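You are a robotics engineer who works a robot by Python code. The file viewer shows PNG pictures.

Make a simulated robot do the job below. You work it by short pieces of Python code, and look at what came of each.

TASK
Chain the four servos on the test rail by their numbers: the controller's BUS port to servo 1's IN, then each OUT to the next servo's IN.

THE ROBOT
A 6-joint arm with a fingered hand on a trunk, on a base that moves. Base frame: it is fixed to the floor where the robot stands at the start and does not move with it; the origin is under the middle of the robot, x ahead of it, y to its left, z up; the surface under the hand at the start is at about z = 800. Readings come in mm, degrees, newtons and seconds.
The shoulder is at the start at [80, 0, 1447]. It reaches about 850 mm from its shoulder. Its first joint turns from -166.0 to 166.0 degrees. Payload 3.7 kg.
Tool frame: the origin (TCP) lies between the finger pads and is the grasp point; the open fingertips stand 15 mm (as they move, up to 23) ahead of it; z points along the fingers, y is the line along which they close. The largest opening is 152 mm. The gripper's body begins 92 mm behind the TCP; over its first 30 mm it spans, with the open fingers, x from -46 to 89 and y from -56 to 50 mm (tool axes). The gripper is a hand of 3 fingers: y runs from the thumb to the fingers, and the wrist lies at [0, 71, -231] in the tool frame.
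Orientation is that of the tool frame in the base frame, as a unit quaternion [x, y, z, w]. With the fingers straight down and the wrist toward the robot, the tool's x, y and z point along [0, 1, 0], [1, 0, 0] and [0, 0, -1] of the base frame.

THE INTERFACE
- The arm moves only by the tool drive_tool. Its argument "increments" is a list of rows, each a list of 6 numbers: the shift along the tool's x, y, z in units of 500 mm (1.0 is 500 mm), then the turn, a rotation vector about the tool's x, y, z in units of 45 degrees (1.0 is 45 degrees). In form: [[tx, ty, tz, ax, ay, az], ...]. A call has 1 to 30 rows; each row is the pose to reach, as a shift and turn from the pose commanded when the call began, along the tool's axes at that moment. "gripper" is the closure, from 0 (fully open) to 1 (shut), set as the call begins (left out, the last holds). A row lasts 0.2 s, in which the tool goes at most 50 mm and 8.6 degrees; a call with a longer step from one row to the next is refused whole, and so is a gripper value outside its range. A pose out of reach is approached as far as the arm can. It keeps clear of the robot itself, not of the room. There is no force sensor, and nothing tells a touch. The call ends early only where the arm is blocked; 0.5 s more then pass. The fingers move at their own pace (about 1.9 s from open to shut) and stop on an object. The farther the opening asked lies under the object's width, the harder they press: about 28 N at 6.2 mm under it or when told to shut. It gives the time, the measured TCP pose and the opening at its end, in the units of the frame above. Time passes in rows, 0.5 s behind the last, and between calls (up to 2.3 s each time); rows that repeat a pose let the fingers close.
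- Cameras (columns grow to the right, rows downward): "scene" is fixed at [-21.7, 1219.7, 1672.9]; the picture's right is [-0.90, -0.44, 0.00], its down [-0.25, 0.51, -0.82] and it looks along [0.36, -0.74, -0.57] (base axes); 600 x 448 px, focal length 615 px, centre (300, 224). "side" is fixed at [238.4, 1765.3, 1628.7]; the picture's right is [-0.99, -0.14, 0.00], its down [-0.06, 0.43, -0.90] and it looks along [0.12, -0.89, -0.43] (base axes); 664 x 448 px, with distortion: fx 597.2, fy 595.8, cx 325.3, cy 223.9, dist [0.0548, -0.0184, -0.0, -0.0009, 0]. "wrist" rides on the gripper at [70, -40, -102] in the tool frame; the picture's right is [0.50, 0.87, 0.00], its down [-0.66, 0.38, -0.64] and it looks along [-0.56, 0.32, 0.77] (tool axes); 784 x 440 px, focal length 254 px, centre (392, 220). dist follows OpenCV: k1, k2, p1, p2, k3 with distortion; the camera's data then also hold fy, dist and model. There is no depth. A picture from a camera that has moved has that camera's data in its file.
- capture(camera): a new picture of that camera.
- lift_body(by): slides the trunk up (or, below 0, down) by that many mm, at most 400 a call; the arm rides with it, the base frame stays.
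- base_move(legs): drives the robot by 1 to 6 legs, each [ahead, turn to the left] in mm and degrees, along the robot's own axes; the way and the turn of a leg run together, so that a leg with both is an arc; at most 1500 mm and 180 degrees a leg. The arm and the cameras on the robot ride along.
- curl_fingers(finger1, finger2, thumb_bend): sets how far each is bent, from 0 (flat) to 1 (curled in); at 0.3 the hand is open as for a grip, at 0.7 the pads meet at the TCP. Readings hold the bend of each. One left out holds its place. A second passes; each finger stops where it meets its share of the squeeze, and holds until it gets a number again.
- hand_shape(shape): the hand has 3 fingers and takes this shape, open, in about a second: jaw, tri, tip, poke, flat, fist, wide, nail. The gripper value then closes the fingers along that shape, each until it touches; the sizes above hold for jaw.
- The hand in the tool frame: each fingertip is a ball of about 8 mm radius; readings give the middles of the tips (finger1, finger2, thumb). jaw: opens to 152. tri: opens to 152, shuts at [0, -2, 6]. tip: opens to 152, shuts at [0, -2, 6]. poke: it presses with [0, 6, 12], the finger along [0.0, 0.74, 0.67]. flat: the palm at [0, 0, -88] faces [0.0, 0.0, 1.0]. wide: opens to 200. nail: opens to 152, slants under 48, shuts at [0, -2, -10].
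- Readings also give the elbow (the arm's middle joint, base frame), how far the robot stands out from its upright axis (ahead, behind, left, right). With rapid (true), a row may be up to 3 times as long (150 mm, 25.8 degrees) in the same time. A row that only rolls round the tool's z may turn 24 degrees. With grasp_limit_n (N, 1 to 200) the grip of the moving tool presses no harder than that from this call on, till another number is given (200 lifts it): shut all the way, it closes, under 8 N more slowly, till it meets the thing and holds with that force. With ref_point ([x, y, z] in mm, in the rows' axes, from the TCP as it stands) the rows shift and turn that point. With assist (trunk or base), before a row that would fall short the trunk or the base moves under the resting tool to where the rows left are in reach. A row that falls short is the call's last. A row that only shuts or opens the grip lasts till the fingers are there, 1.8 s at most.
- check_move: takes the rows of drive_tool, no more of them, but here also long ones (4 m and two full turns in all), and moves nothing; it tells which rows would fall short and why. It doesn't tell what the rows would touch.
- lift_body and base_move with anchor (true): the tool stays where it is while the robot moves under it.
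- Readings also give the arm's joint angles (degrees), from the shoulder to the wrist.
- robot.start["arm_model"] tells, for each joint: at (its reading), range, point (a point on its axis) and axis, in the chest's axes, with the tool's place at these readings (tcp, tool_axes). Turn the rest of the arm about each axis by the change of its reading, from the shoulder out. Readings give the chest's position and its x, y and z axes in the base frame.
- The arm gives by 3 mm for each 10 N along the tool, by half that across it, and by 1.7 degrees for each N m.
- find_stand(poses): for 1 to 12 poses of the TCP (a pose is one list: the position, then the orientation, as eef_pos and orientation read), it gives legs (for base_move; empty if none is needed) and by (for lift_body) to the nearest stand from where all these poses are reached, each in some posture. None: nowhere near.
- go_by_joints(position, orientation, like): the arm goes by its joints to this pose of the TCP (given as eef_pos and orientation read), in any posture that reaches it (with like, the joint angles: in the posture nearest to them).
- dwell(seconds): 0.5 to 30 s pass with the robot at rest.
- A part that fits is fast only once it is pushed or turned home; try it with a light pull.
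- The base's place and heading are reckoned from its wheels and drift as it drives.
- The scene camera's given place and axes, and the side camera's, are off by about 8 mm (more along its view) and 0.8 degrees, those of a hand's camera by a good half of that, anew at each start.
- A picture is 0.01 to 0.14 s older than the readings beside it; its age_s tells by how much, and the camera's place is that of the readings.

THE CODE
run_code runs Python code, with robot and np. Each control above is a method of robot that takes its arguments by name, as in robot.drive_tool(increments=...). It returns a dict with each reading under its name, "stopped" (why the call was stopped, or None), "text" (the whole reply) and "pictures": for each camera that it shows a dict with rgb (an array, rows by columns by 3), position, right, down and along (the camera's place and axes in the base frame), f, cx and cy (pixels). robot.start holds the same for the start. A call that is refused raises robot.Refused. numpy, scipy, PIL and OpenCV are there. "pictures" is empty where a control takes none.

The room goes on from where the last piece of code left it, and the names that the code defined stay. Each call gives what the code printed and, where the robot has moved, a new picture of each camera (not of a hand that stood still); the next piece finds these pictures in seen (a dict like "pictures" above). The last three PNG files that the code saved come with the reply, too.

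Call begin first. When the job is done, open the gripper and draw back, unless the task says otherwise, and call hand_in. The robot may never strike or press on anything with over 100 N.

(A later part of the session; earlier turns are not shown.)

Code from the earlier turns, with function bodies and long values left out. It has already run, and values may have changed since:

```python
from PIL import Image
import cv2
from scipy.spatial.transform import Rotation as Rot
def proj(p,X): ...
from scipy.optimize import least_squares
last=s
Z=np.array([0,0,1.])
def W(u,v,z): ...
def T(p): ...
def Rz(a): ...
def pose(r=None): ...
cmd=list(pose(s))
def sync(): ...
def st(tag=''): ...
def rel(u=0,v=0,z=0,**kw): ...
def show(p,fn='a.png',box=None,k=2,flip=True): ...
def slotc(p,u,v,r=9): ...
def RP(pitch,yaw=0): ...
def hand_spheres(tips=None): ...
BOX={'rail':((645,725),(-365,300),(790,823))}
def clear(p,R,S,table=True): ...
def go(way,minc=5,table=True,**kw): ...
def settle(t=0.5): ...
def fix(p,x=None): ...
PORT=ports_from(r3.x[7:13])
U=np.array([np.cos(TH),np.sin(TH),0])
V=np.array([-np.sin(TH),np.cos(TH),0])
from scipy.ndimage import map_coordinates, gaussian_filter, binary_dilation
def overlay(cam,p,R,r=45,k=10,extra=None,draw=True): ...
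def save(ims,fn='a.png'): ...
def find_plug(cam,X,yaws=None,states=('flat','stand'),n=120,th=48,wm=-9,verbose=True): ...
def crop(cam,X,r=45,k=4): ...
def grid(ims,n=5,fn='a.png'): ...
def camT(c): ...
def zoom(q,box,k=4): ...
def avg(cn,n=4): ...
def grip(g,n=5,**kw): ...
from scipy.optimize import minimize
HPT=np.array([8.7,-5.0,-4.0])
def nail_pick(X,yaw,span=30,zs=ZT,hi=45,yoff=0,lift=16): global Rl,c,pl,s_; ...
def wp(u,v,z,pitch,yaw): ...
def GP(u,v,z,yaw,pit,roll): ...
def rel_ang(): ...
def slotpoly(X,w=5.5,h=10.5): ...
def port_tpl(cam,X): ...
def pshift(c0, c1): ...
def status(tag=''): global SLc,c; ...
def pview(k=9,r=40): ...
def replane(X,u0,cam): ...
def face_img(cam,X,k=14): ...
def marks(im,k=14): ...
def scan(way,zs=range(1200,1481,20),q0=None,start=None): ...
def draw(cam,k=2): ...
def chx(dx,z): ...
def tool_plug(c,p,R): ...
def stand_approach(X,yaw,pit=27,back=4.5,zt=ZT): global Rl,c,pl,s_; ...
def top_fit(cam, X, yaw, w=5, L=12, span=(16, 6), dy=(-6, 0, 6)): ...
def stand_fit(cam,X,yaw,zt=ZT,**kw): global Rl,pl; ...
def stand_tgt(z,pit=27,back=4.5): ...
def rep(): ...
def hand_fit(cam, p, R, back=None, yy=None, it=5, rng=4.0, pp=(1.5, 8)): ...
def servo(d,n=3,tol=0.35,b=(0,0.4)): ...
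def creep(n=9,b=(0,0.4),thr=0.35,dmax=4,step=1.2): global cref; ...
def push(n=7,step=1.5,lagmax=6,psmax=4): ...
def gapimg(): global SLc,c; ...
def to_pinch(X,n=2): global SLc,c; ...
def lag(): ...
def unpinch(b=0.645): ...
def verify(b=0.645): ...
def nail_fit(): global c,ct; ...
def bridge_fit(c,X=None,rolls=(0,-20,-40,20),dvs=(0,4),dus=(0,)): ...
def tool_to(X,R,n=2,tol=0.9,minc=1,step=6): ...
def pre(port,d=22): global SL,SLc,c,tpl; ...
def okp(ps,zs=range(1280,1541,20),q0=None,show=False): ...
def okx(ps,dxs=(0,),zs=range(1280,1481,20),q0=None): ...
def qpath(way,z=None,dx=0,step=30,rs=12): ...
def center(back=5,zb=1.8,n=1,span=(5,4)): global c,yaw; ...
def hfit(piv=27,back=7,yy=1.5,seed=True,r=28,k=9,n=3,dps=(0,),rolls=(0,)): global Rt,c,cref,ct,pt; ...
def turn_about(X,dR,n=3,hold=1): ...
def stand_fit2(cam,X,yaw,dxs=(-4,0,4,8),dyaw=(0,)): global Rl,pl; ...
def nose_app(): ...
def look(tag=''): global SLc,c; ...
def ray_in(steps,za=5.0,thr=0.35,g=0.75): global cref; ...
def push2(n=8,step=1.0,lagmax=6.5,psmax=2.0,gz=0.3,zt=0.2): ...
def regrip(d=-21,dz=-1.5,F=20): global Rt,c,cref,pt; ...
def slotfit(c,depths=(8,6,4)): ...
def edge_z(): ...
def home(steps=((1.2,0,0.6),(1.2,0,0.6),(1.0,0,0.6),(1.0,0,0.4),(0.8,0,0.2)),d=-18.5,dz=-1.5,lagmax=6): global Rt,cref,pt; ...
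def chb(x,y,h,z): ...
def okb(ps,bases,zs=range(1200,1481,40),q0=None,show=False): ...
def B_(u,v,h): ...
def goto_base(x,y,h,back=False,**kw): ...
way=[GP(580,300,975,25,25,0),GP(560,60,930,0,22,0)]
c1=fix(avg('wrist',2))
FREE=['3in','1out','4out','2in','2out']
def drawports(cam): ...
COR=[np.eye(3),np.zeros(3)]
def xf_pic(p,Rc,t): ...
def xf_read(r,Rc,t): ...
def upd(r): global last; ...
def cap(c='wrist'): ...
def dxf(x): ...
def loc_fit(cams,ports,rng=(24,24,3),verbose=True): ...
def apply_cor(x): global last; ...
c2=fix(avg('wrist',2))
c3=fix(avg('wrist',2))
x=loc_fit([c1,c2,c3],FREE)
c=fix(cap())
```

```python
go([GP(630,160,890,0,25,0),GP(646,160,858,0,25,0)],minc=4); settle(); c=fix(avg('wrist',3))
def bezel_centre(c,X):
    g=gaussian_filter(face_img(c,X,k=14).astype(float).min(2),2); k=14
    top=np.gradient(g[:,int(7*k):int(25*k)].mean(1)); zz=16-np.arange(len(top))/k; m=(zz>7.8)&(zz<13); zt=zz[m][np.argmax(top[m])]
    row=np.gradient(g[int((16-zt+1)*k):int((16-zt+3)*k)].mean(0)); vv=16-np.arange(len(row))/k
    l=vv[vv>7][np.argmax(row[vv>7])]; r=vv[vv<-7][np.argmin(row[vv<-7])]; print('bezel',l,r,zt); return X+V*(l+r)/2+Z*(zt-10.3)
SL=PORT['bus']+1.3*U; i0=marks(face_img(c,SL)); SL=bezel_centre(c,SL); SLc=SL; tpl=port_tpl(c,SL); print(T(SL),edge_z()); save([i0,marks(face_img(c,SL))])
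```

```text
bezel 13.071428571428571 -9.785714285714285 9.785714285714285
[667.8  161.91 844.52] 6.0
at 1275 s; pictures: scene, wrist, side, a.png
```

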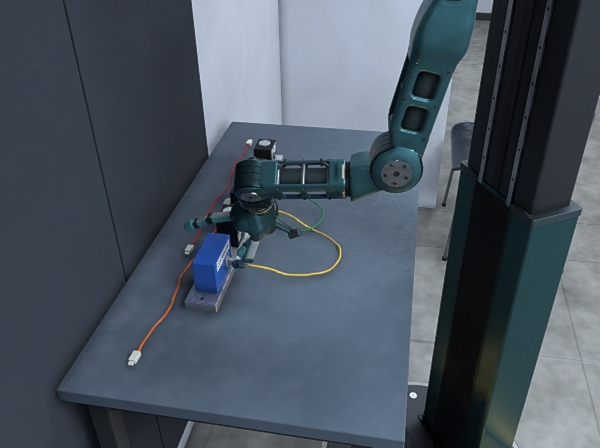

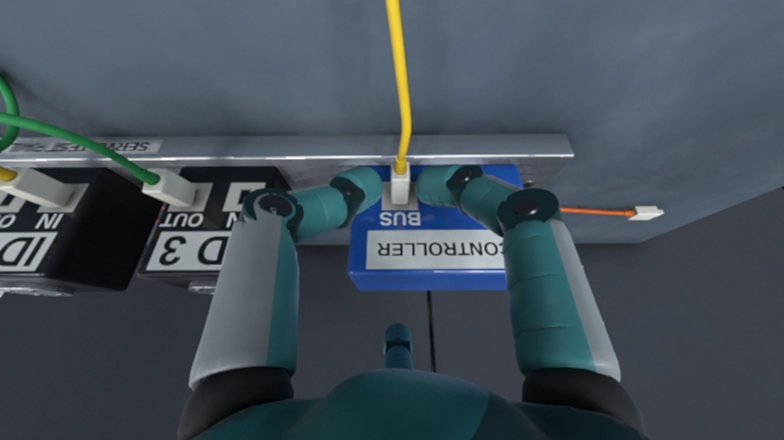

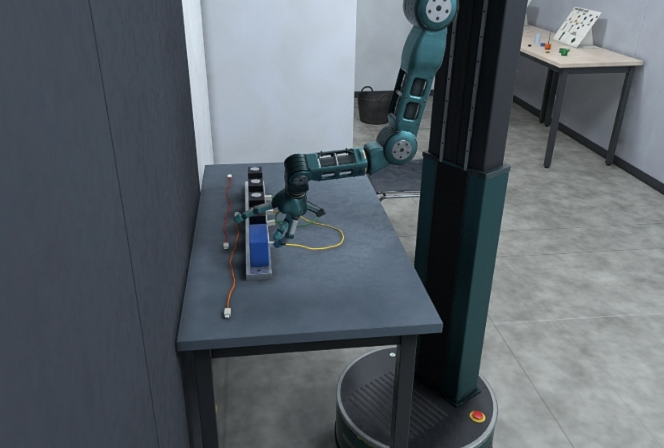

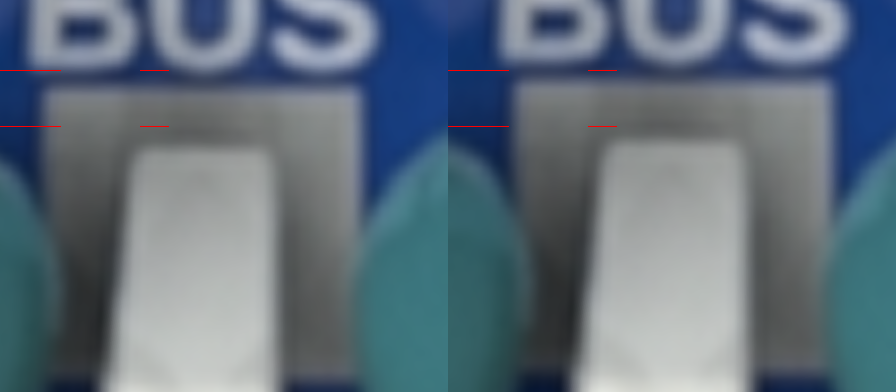

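```python
go([GP(648,161.5,847,0,25,0)],minc=3,step=6); ims=home(dz=-1.0,steps=((1.2,0,0.6),(1.0,0,0.6),(1.0,0,0.5),(0.8,0,0.3))); grid(ims,3)
```

```text
to_pinch [ 2.6  1.5 -4.4] 0.14
to_pinch [-0.9 -1.4  1.5] 0.23
edge 6.14
bend [0.66, 0.05, 0.67] tips [[14.5, 7.6, 6.5], [-98.5, 56.3, -11.3], [-0.1, -14.7, 5.6]]
bend [0.66, 0.05, 0.68] tips [[12.1, 7.2, 8.4], [-98.5, 56.3, -11.3], [-0.2, -12.5, 7.6]]
bend [0.67, 0.05, 0.69] tips [[10.2, 5.4, 8.6], [-98.5, 56.3, -11.3], [0.6, -12.8, 8.6]]
6.2 [-1.6 -1.7  1. ] edge 6.5
(1.2, 0, 0.6) tip [ 7.2 -0.1 -0.3] app [-0.15  7.75] lag [-3.1 -0.6  0.8] ps [-0.11 -0.36]
   edge 6.36 6.2
(1.0, 0, 0.6) tip [ 7.5  0.  -0.2] app [-0.09  8.03] lag [-3.9 -1.7 -0.1] ps [-0.1  -0.66]
   edge 6.5 6.2
(1.0, 0, 0.5) tip [ 7.7  0.2 -0.2] app [0.06 8.19] lag [-4.6 -1.1 -0.4] ps [-0.09 -0.92]
   edge 6.57 6.3
(0.8, 0, 0.3) tip [6.8 0.2 0.2] app [0.08 8.16] lag [-5.9 -1.  -0.8] ps [-0.09 -0.96]
   edge 6.57 6.3
at 1286 s; pictures: scene, wrist, side, a.png
```

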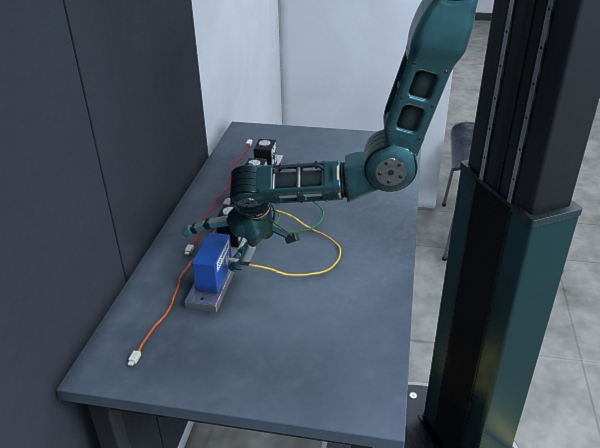

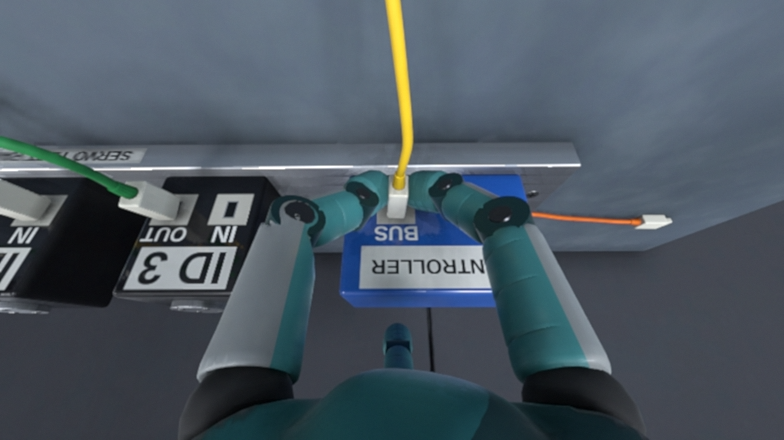

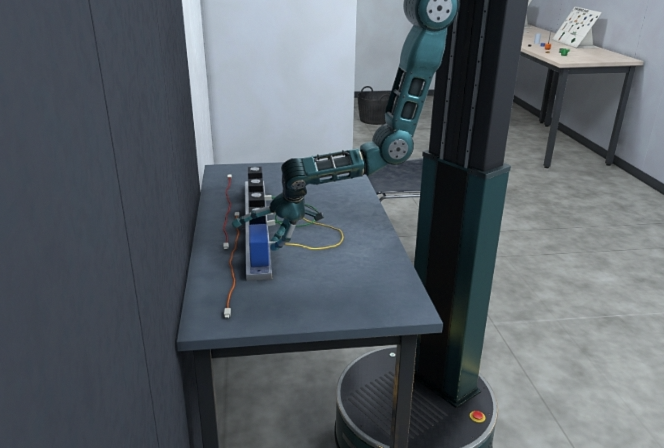

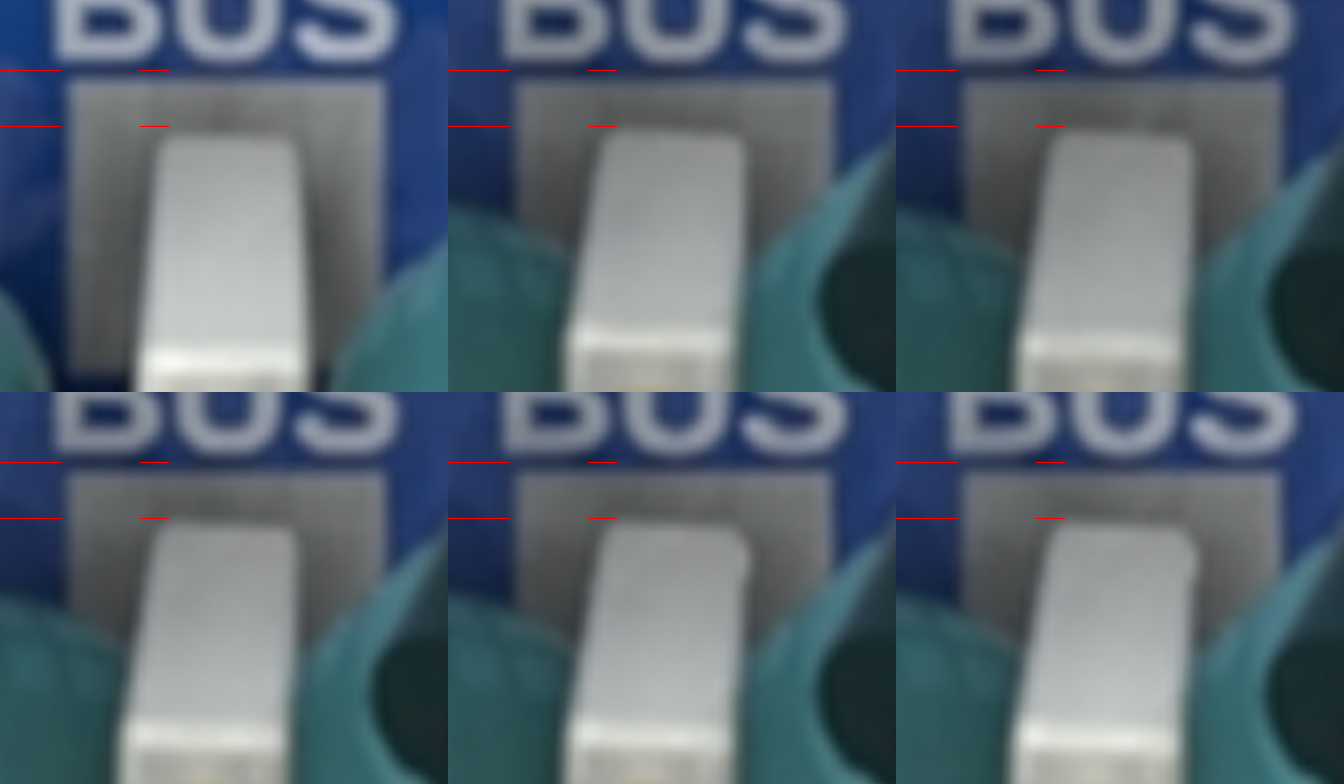

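```python
rel(-4,hold=2); unpinch(); i0=gapimg(); print('edge',edge_z())
go([(cmd[0]+W(-6,0,24),cmd[1]),GP(620,165,925,0,25,0)],minc=3,step=10)
way=[GP(620,280,930,25,20,0),wp(700,400,900,5,70),wp(758,444,860,0,90)]
scan(way,range(1280,1481,20)); scan(way[:2],range(1280,1481,20)); scan(way[2:]+[wp(758,444,803,0,90)],range(1240,1401,20),start=way[1],q0=[0,40,0,60,-30,-80,-110])
```

```text
bend [0.66, 0.05, 0.66] tips [[12.6, 7.3, 7.7], [-98.5, 56.3, -11.3], [0.2, -16.7, 6.4]]
bend [0.64, 0.05, 0.64] tips [[16.4, 10.5, 6.2], [-98.5, 56.3, -11.3], [0.3, -20.1, 5.6]]
edge 6.86
[(1280, 58), (1300, 49), (1320, 40), (1340, 31), (1360, 23), (1380, 13), (1400, 4), (1420, 12), (1440, 20), (1460, 29), (1480, 38)]
[(1280, 58), (1300, 49), (1320, 40), (1340, 31), (1360, 23), (1380, 13), (1400, 4), (1420, 'ok2'), (1440, 'ok6'), (1460, 'ok9'), (1480, 'ok13')]
[(1240, 'ok9'), (1260, 'ok11'), (1280, 'ok14'), (1300, 'ok17'), (1320, 'ok11'), (1340, 3), (1360, 10), (1380, 19), (1400, 27)]
at 1292 s; pictures: scene, wrist, side
```

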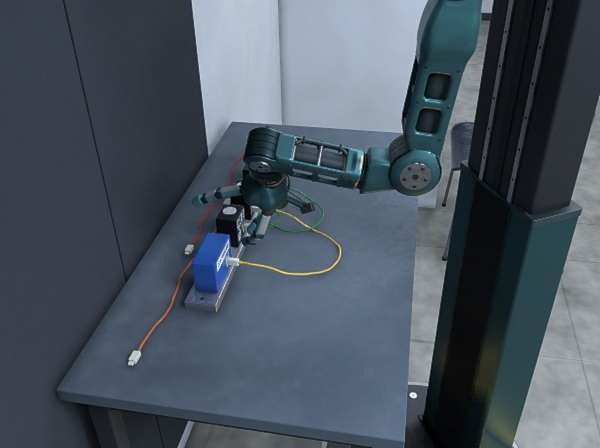

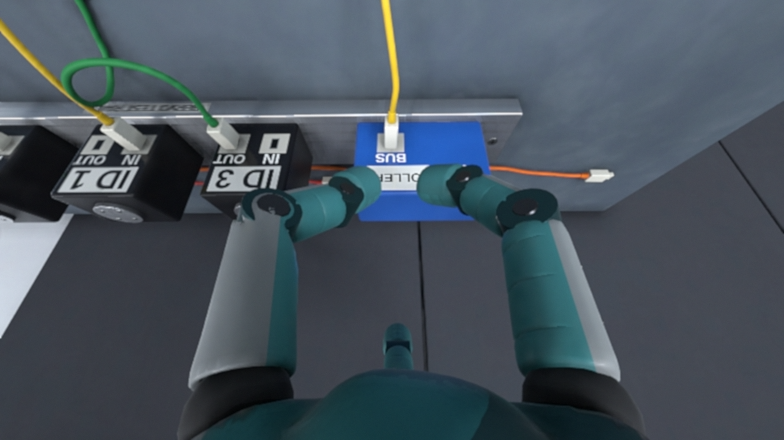

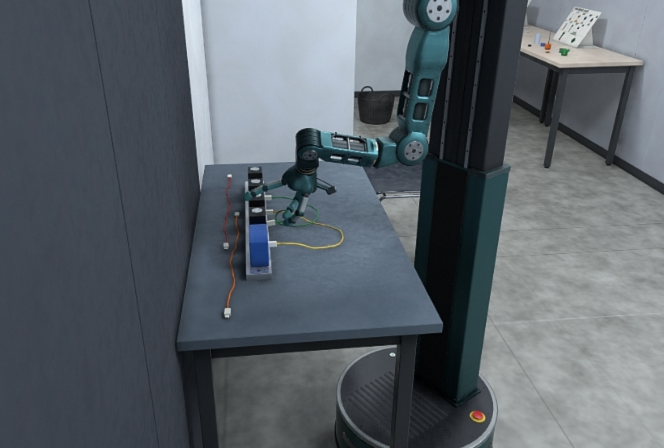

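```python
print({k:np.round(v).tolist() for k,v in BOX.items()} if isinstance(BOX,dict) else BOX)
go(way[:2]); upd(robot.hand_shape(shape='nail')); grip(0.8,7,grasp_limit_n=200)
keep=list(cmd); upd(robot.lift_body(by=1295-last['chest position'][2],anchor=True)); settle(); sync(); st()
go([wp(758,440,865,0,90)]); settle(); c=fix(cap()); pl,Rl,s_=find_plug(c,W(758,444,804),yaws=np.arange(60,121,3),states=('flat',)); show(c); Image.fromarray(overlay(c,pl,Rl,r=40,k=8)).save('b.png'); print(last['elbow'])
```

```text
{'rail': [[656.0, 724.0], [-387.0, 295.0], [790.0, 822.0]], 's3': [[666.0, 714.0], [13.0, 77.0], [800.0, 894.0]], 'h3': [[678.0, 706.0], [32.0, 62.0], [800.0, 899.0]], 's1': [[666.0, 714.0], [-102.0, -38.0], [800.0, 894.0]], 'h1': [[678.0, 706.0], [-83.0, -53.0], [800.0, 899.0]], 's4': [[666.0, 714.0], [-217.0, -153.0], [800.0, 894.0]], 'h4': [[678.0, 706.0], [-198.0, -168.0], [800.0, 899.0]], 's2': [[666.0, 714.0], [-332.0, -268.0], [800.0, 894.0]], 'h2': [[678.0, 706.0], [-313.0, -283.0], [800.0, 899.0]], 'ctl': [[666.0, 716.0], [129.0, 238.0], [800.0, 896.0]], 'wall': [[866.0, 2000.0], [-2000.0, 2000.0], [0.0, 3000.0]]}
 t 1303.6 T [704.43 411.55 896.1 ] err [0. 0. 0.] rerr [0. 0. 0.] open 30.9 q [  -2.5   33.5    0.    86.1  -38.7 -106.3 -110.5] chest [147.29, 198.5, 1296.0]
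flat [('flat', 0.89)] [774.94 424.59 803.8 ] [88.06  0.    0.  ] 42 0.2
[371.22, 451.8, 1069.2]
at 1305 s; pictures: scene, wrist, side, a.png, b.png
```

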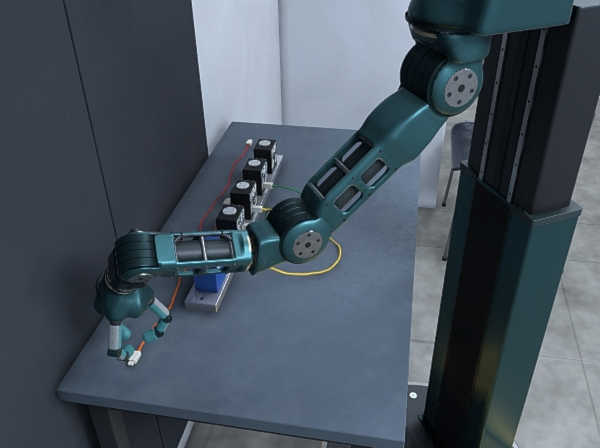

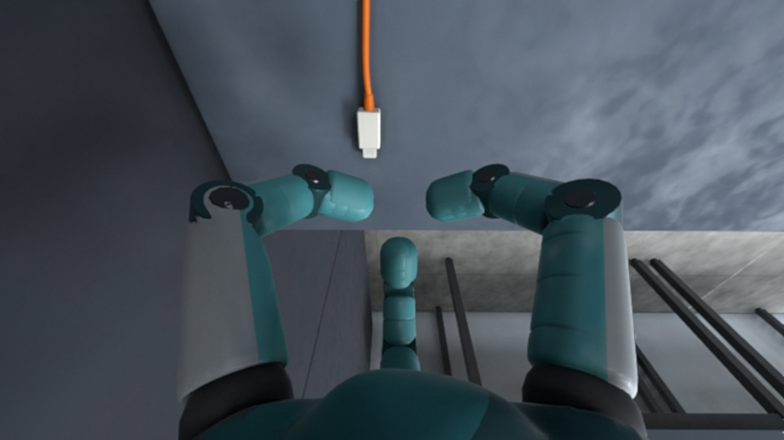

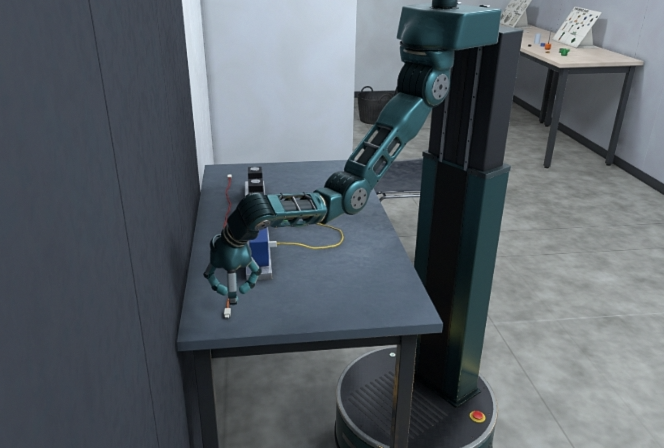

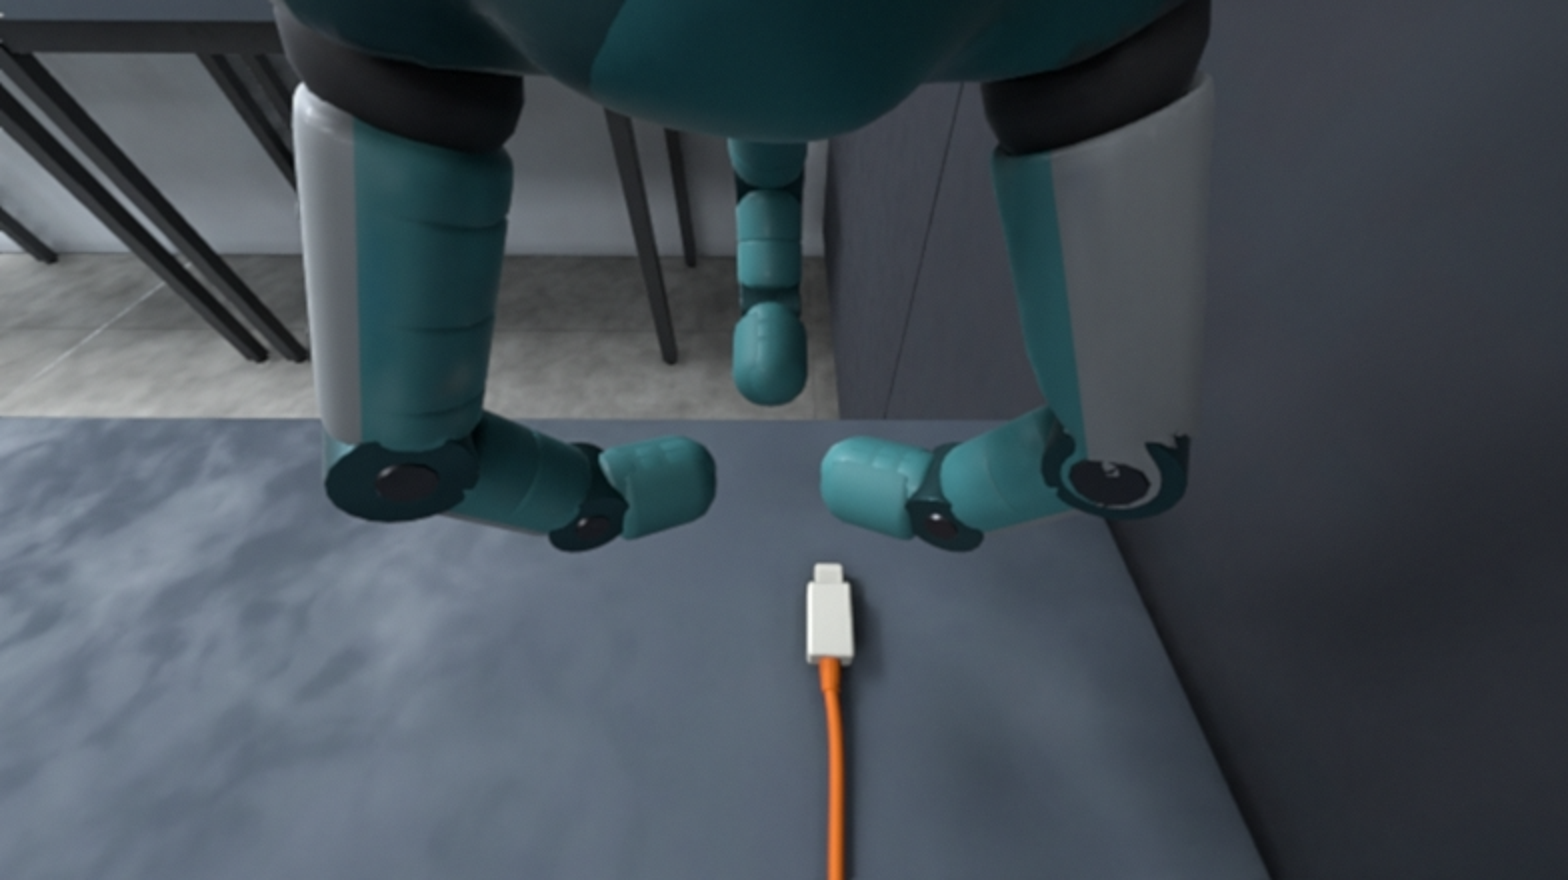

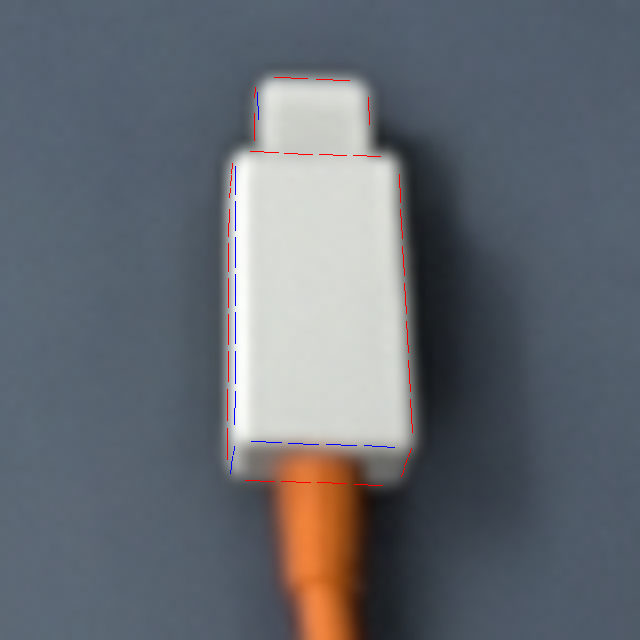

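```python
S=hand_spheres(); p_,R_=np.array([pl[0],pl[1],800])+Rz(88)@U*9,RP(0,88); print(clear(p_,R_,S,False)); okp([(p_,R_)],[1295],show=True)
ims=nail_pick(pl,88,span=9); a,B,im=nail_fit(); save(ims,'a.png'); Image.fromarray(im).save('b.png')
```

```text
(28.01346528951899, 'wall')
1295 [  -1.   47.    0.   39.  -38.  -70. -108.]
[(1295, 'ok19')]
flat [('flat', 0.84), ('stand', 0.65)] [775.44 425.9  803.8 ] [88.59  0.    0.  ] 32 0.19
flat [('flat', 0.91), ('stand', 0.7)] [776.37 424.95 803.8 ] [88.46  0.    0.  ] 30 0.26
down [-1.91 -0.96  1.5 ]
15.8
15.7 [[13.7, 7.2, -10.1], [-12.4, 7.0, -10.3], [-0.1, -16.9, -9.5]]
0 [774.5 420.9 823. ] [84.7  9.3 -0.4] 19 0.35
-10 [774.  421.3 819.1] [87.3 -6.2 -1.4] 24 0.39
-20 [773.7 423.  817.6] [88.3 -7.7 -0.5] 23 0.43
10 [774.3 420.7 823.2] [85.6  8.8  2.8] 23 0.3
at 1313 s; pictures: scene, wrist, side, a.png, b.png
```

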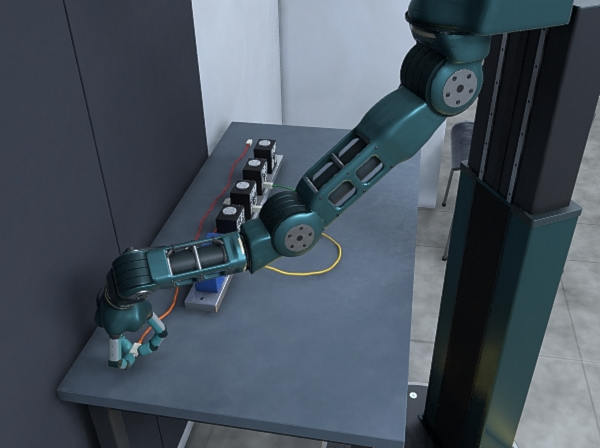

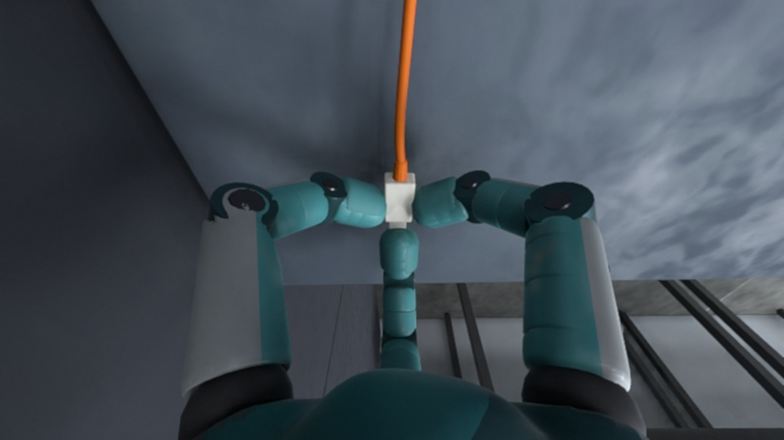

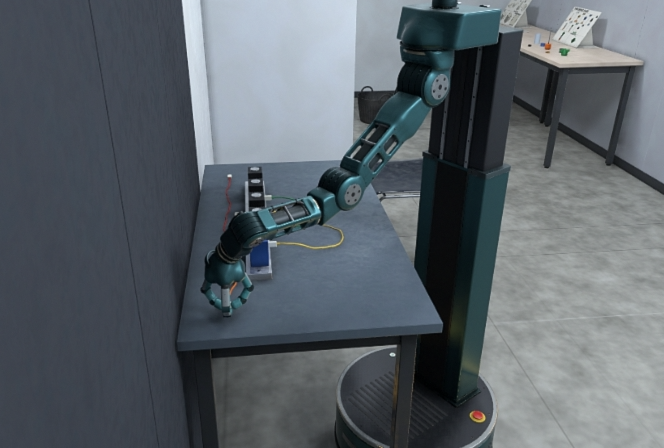

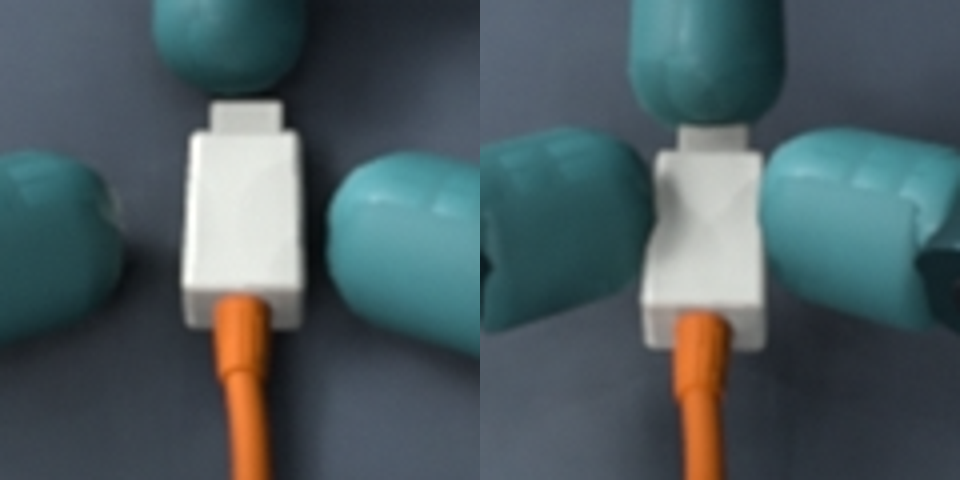

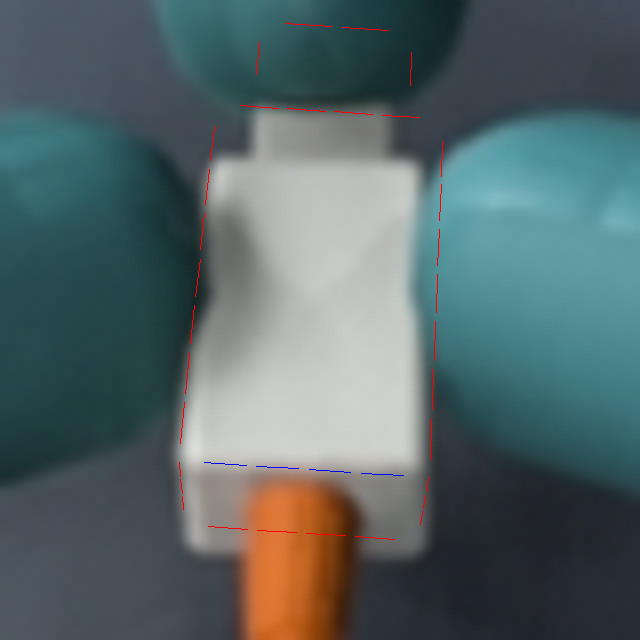

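```python
go([wp(755,425,870,0,88),wp(742,420,910,8,85)],table=False,step=15); upd(robot.lift_body(by=1478-last['chest position'][2])); settle(); sync(); st()
bx,by,bh=last['robot x, y, heading']; bb=lambda d,h=bh:(round(bx+d*np.cos(np.radians(bh))),round(by+d*np.sin(np.radians(bh))),round(h))
hi=[wp(742,420,1093,8,85),wp(742,420,1200,30,75),wp(742,420,1320,60,65),wp(735,420,1450,85,55),wp(600,400,1450,85,55)]
for d in (0,-120,-200): okb(hi,[bb(d)],[1478],show=True)
```

```text
t 1318.9 T [ 741.42  428.35 1090.8 ] err [0. 0. 0.] rerr [0. 0. 0.] open 15.6 q [   0.5   37.8    0.    81.3  -29.7  -95.7 -121.5] chest [149.18, 198.27, 1475.9]
    1478 [ 743.  430. 1090.] [  -0.   38.    0.   80.  -30.  -95. -121.] 0.0
    1478 [ 745.  430. 1202.] [   7.   39.    0.  102.  -16. -109. -112.] 0.0
    1478 [ 746.  428. 1327.] [  15.   39.    0.  122.    1. -113.  -90.] 0.0
    1478 [ 738.  424. 1460.] [  15.   43.    0.  135.    2. -111.  -69.] 0.0
    1478 [ 603.  404. 1460.] [  24.   38.    0.  147.   27. -115.  -64.] 71.3
(148, 197, 46) [(1478, 71)]
    1478 [ 743.  430. 1090.] [  -0.   67.    0.   20.  -33.  -66. -103.] 11.9
    1478 [ 745.  430. 1202.] [   5.   57.    0.   61.  -16.  -88. -105.] 0.0
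    1478 [ 746.  428. 1327.] [ 11.  51.   0.  91.  -2. -93. -88.] 0.0
    1478 [ 738.  424. 1460.] [ 10.  50.   0. 107.  -2. -90. -68.] 0.0
    1478 [ 603.  404. 1460.] [   5.   43.    0.  138.   -8. -114.  -70.] 0.0
(66, 110, 46) [(1478, 12)]
    1478 [ 743.  430. 1090.] [  0.  66.   0.  20. -35. -56. -99.] 66.1
    1478 [ 745.  430. 1202.] [  5.  75.   0.  20. -19. -62. -95.] 20.1
    1478 [ 746.  428. 1327.] [  9.  63.   0.  62.  -3. -76. -86.] 0.0
    1478 [ 738.  424. 1460.] [  9.  59.   0.  83.  -4. -75. -67.] 0.0
    1478 [ 603.  404. 1460.] [  4.  47.   0. 120.  -8. -99. -67.] 0.0
(11, 53, 46) [(1478, 66)]
at 1319 s; pictures: scene, wrist, side
```

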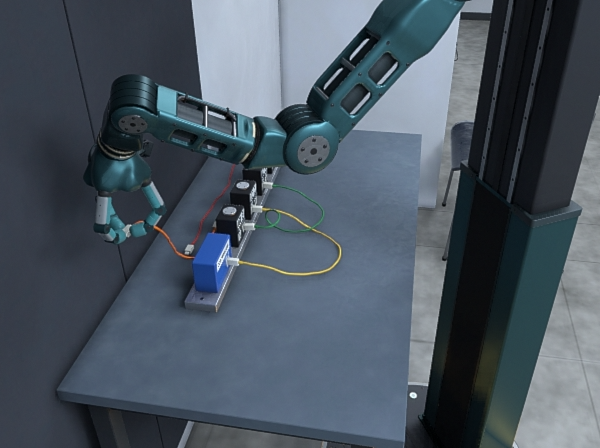

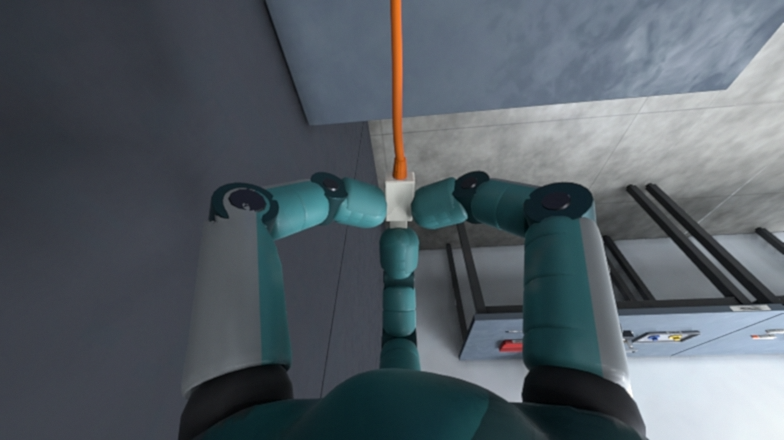

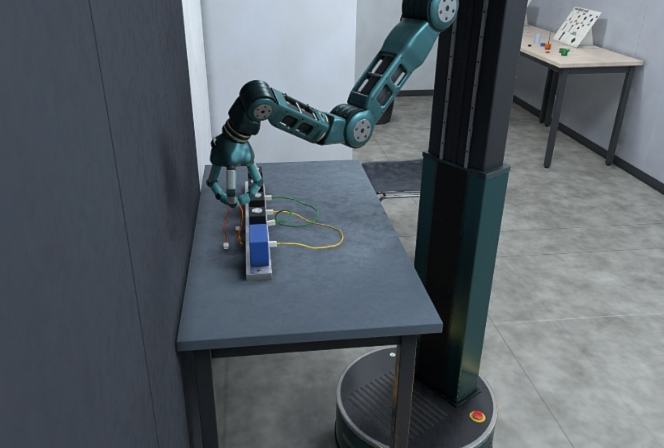

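```python
hi=[wp(742,420,1200,35,75),wp(742,420,1320,66,65),wp(738,420,1400,84,58)]; scan(hi,[1477]); go(hi,step=14,rstep=4); settle(1.5); print(last['opening']); show(cap(),'a.png',k=1,flip=True)
```

```text
[(1477, 'ok6')]
15.8
at 1327 s; pictures: scene, wrist, side, a.png
```

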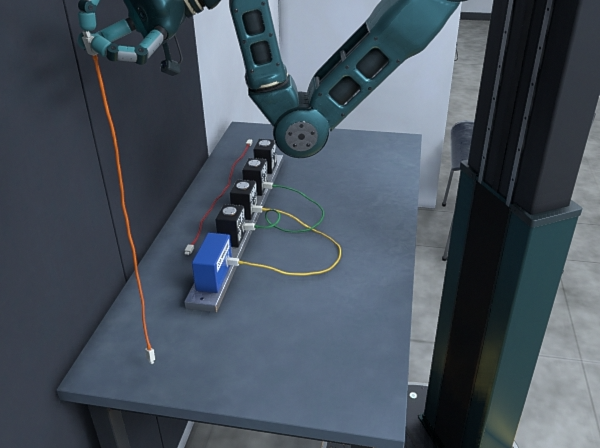

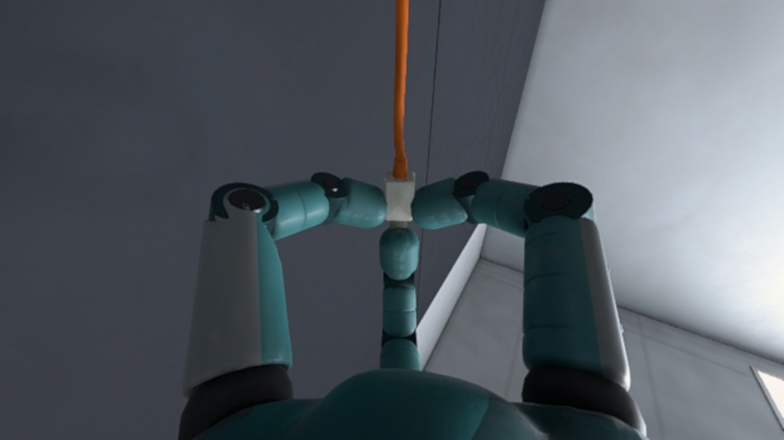

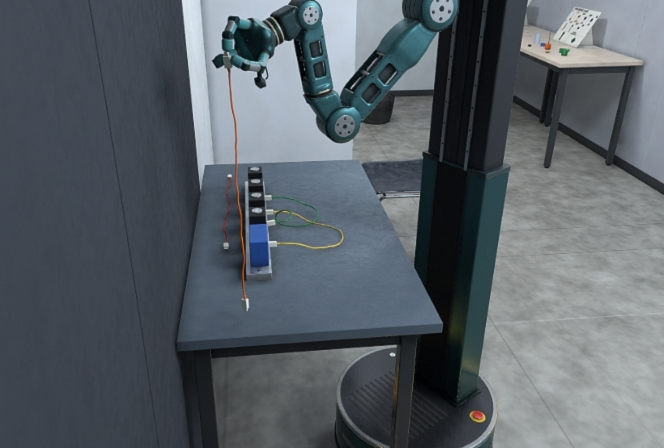

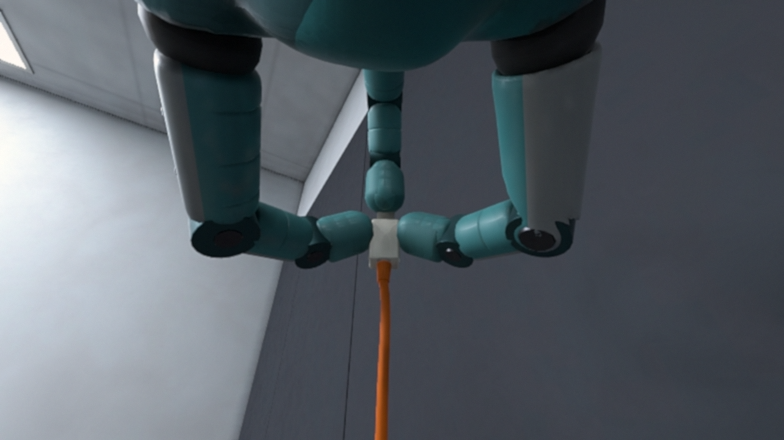

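```python
for yw in (80,60,40):
    print(yw); okb([wp(470,-272,1470,90,yw),wp(470,-272,1390,85,yw),wp(470,-200,1300,75,yw),wp(490,-120,1200,60,yw)],[(11,53,0),(-60,20,0),(0,0,0),(110,0,0)],[1400,1478],q0=[30,40,0,110,-30,-90,-70])
okb([wp(470,-272,1470,90,60),wp(470,-272,1390,85,60),wp(470,-200,1300,75,60),wp(490,-120,1200,60,50)],[(11,53,0)],[1478],q0=[30,40,0,110,-30,-90,-70],show=True)
```

```text
80
(11, 53, 0) [(1400, 7), (1478, 'ok2')]
(-60, 20, 0) [(1400, 7), (1478, 1)]
(0, 0, 0) [(1400, 'ok0'), (1478, 'ok4')]
(110, 0, 0) [(1400, 32), (1478, 22)]
60
(11, 53, 0) [(1400, 'ok0'), (1478, 'ok8')]
(-60, 20, 0) [(1400, 'ok8'), (1478, 'ok16')]
(0, 0, 0) [(1400, 'ok1'), (1478, 'ok10')]
(110, 0, 0) [(1400, 26), (1478, 2)]
40
(11, 53, 0) [(1400, 4), (1478, 'ok12')]
(-60, 20, 0) [(1400, 'ok6'), (1478, 'ok19')]
(0, 0, 0) [(1400, 4), (1478, 'ok12')]
(110, 0, 0) [(1400, 43), (1478, 17)]
    1478 [ 472. -269. 1480.] [  51.   60.    0.   81.   78. -105. -107.] 0.0
    1478 [ 472. -268. 1400.] [  51.   52.    0.   82.   73. -105. -117.] 0.0
    1478 [ 473. -194. 1309.] [  45.   37.    0.  102.   63. -107. -118.] 0.0
    1478 [ 495. -114. 1207.] [  31.   19.    0.  123.   35. -103. -117.] 0.0
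(11, 53, 0) [(1478, 'ok8')]
at 1327 s; pictures: none, as the robot has not moved
```

```python
w=[wp(735,420,1500,98,55)]; scan(w,[1477]); go(w,step=14,rstep=4); settle(1)
r=upd(robot.base_move(legs=[[-235,0]])); print(r['stopped']); settle(2); sync(); st(); print(last['opening'],last['robot x, y, heading'])
```

```text
[(1477, 'ok11')]
None
 t 1337.6 T [ 532.53  302.25 1511.6 ] err [0. 0. 0.] rerr [0. 0. 0.] open 15.3 q [  16.2   43.8    0.   135.9    5.7 -102.1  -61.6] chest [-13.15, 24.67, 1476.1]
15.3 [-12.5, 23.3, 46.67]
at 1338 s; pictures: scene, wrist, side
```

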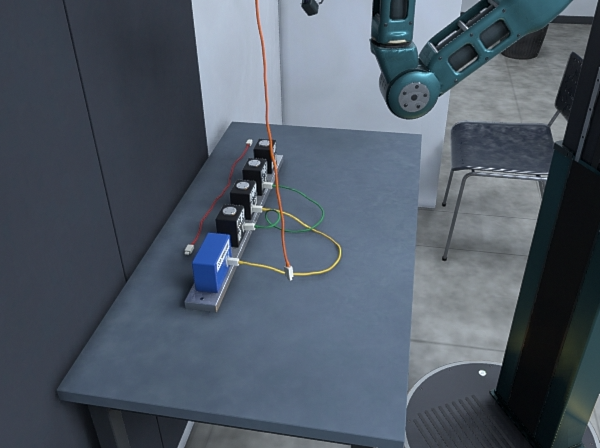

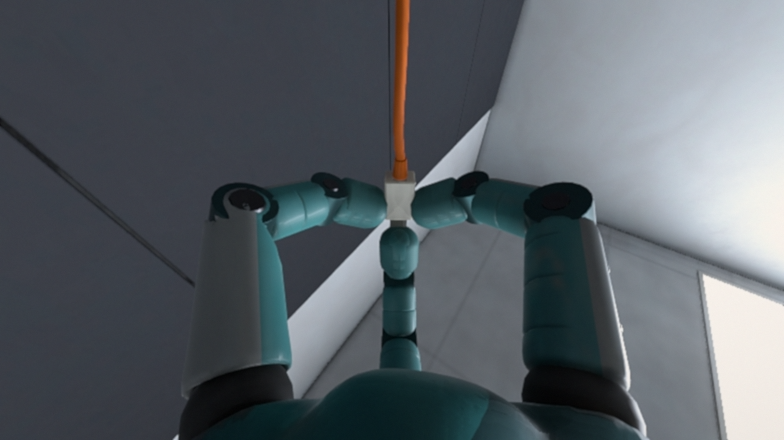

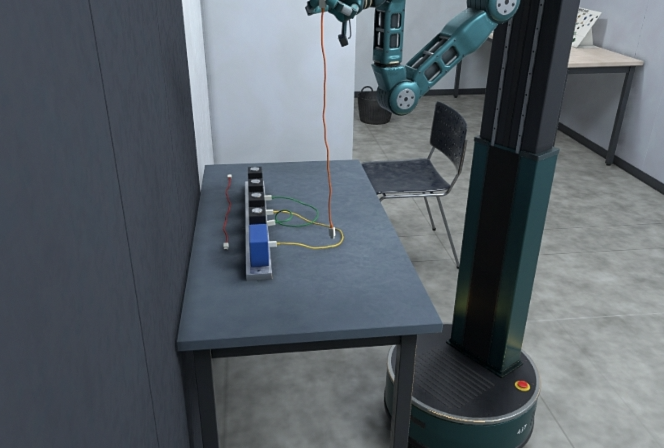

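```python
r=upd(robot.base_move(legs=[[0,-46.7]])); print(r['stopped']); settle(1); sync(); st(); print(last['robot x, y, heading'])
w=[wp(510,-230,1490,94,35),wp(465,-275,1470,90,65)]; scan(w,[1477]); go(w,step=10,rstep=3); settle(6); print(last['opening']); st()
```

```text
None
 t 1345.2 T [ 556.4  -189.67 1510.4 ] err [0. 0. 0.] rerr [0. 0. 0.] open 15.3 q [  16.3   43.7    0.   136.     5.8 -102.1  -61.6] chest [-13.15, 24.67, 1476.1]
[-10.4, 25.5, -1.53]
[(1477, 'ok11')]
13.8
 t 1357.5 T [ 468.28 -272.45 1480.8 ] err [ 1.57 -1.07  0.77] rerr [0.24 0.02 0.02] open 13.8 q [  44.9   62.1    0.    75.3   77.7 -104.2 -110.3] chest [-13.15, 24.47, 1476.1]
at 1357 s; pictures: scene, wrist, side
```

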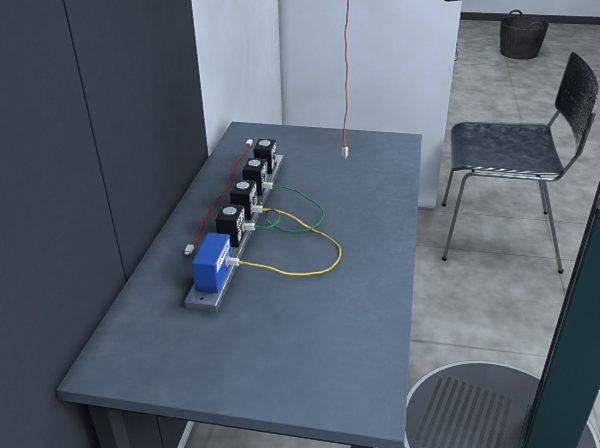

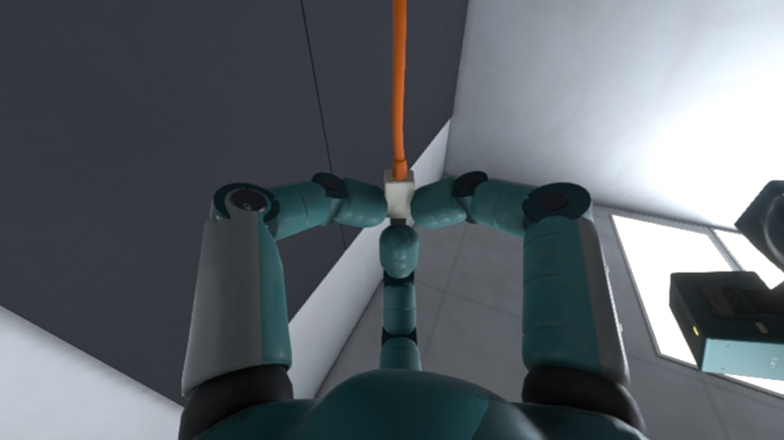

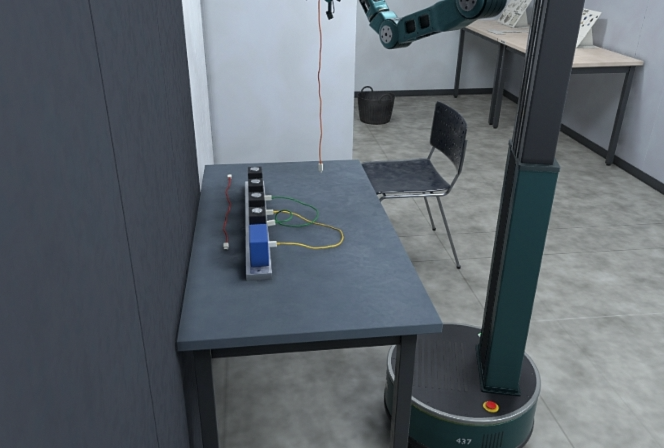

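```python
ims=[crop(camT(avg('wrist',3)),HPT,r=45,k=5)]; print(last['fingertips'])
go([wp(465,-278,1400,88,65)],step=10,rstep=3); settle(1); ims.append(crop(camT(cap()),HPT,r=45,k=5)); sc1=zoom(cap('scene'),(270,110,420,240),4)
go([wp(465,-262,1372,86,65),wp(465,-232,1345,82,65)],step=6,rstep=3); settle(1); ims.append(crop(camT(cap()),HPT,r=45,k=5)); sc2=zoom(cap('scene'),(270,110,420,240),4); print(last['opening'])
save(ims); save([sc1,sc2],'b.png')
```

```text
[[12.1, 8.1, -9.9], [-9.3, 6.1, -12.4], [0.8, -16.5, -9.5]]
13.8
at 1365 s; pictures: scene, wrist, side, a.png, b.png
```

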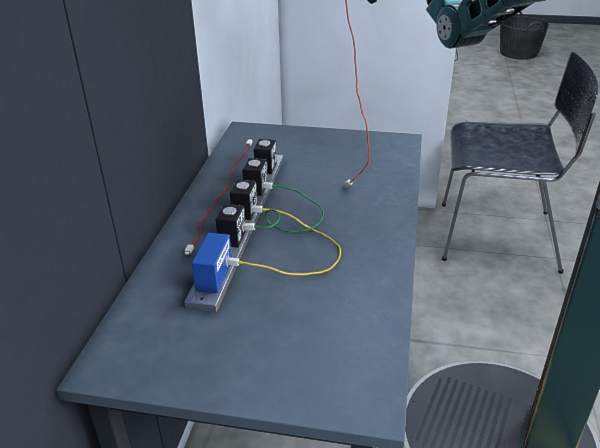

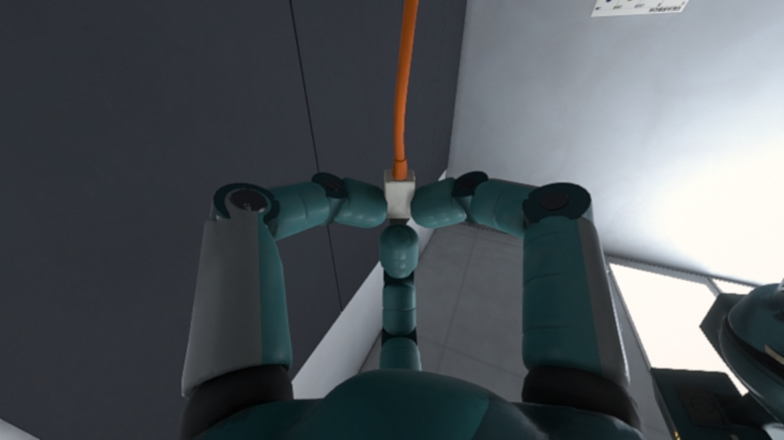

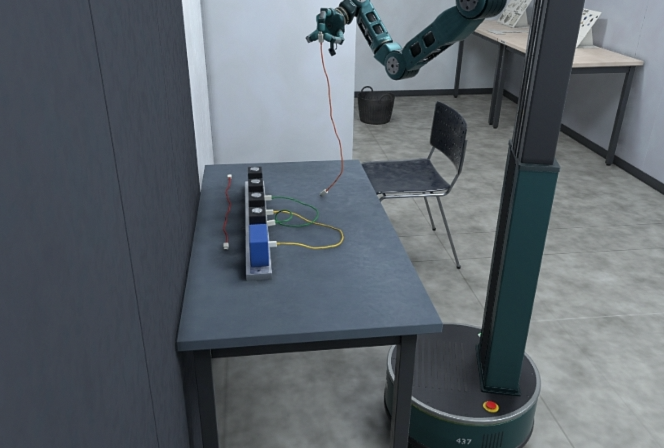

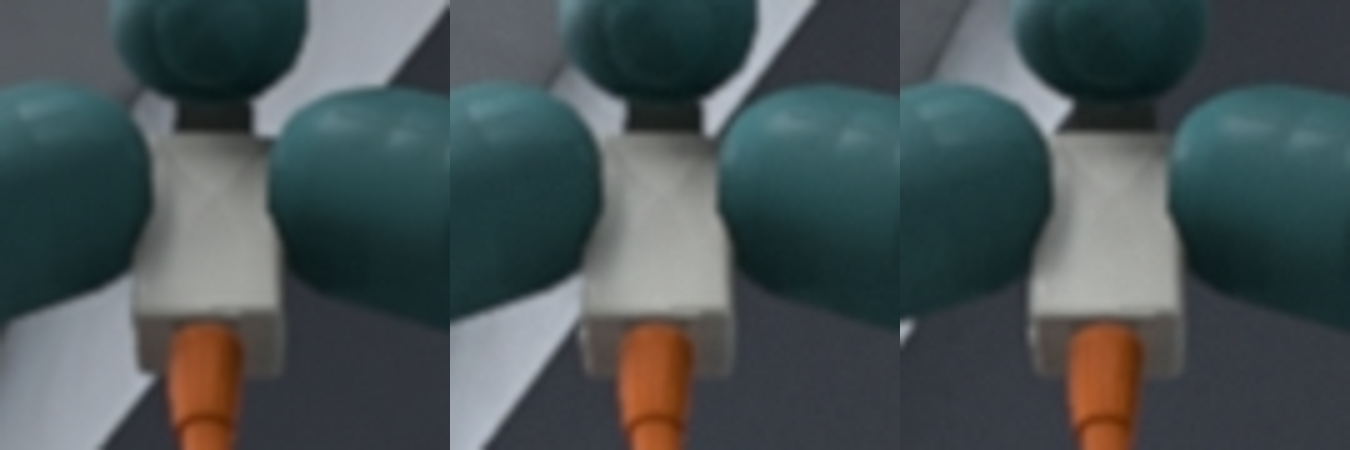

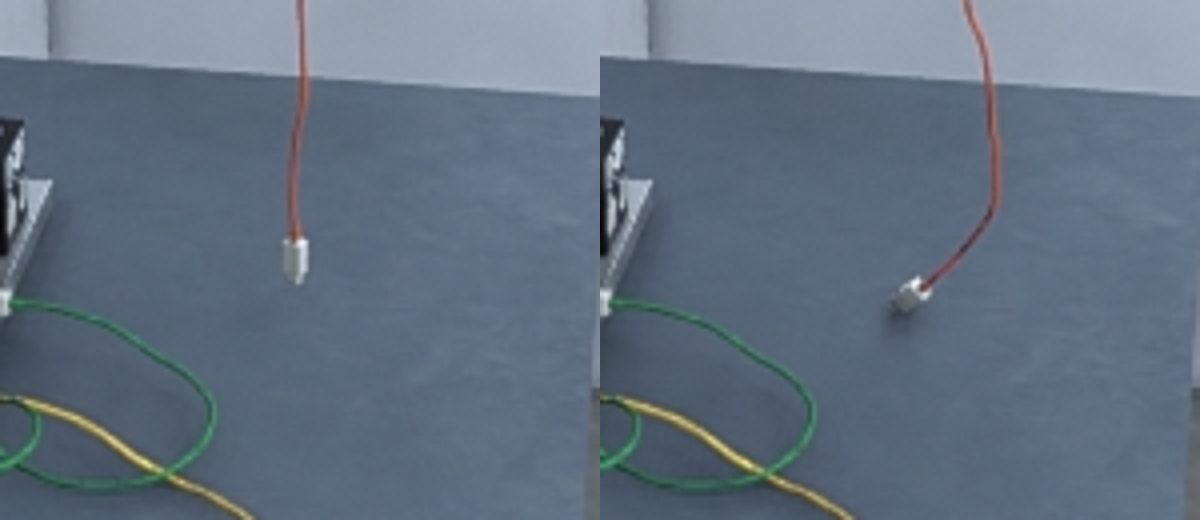

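```python
w=[wp(468,-170,1372,84,65),wp(472,-60,1335,76,62)]; scan(w,[1477]); go(w,step=8,rstep=3); settle(0.5); sc1=zoom(cap('scene'),(270,110,420,240),4); ims=[crop(camT(cap()),HPT,r=45,k=5)]
w=[wp(485,-10,1270,66,58),wp(510,0,1180,56,52)]; scan(w,[1477]); go(w,step=8,rstep=3); settle(0.5); sc2=zoom(cap('scene'),(270,110,420,240),4); ims.append(crop(camT(cap()),HPT,r=45,k=5)); print(last['opening'])
save(ims); save([sc1,sc2],'b.png')
```

```text
[(1477, 'ok6')]
[(1477, 'ok5')]
13.8
at 1377 s; pictures: scene, wrist, side, a.png, b.png
```

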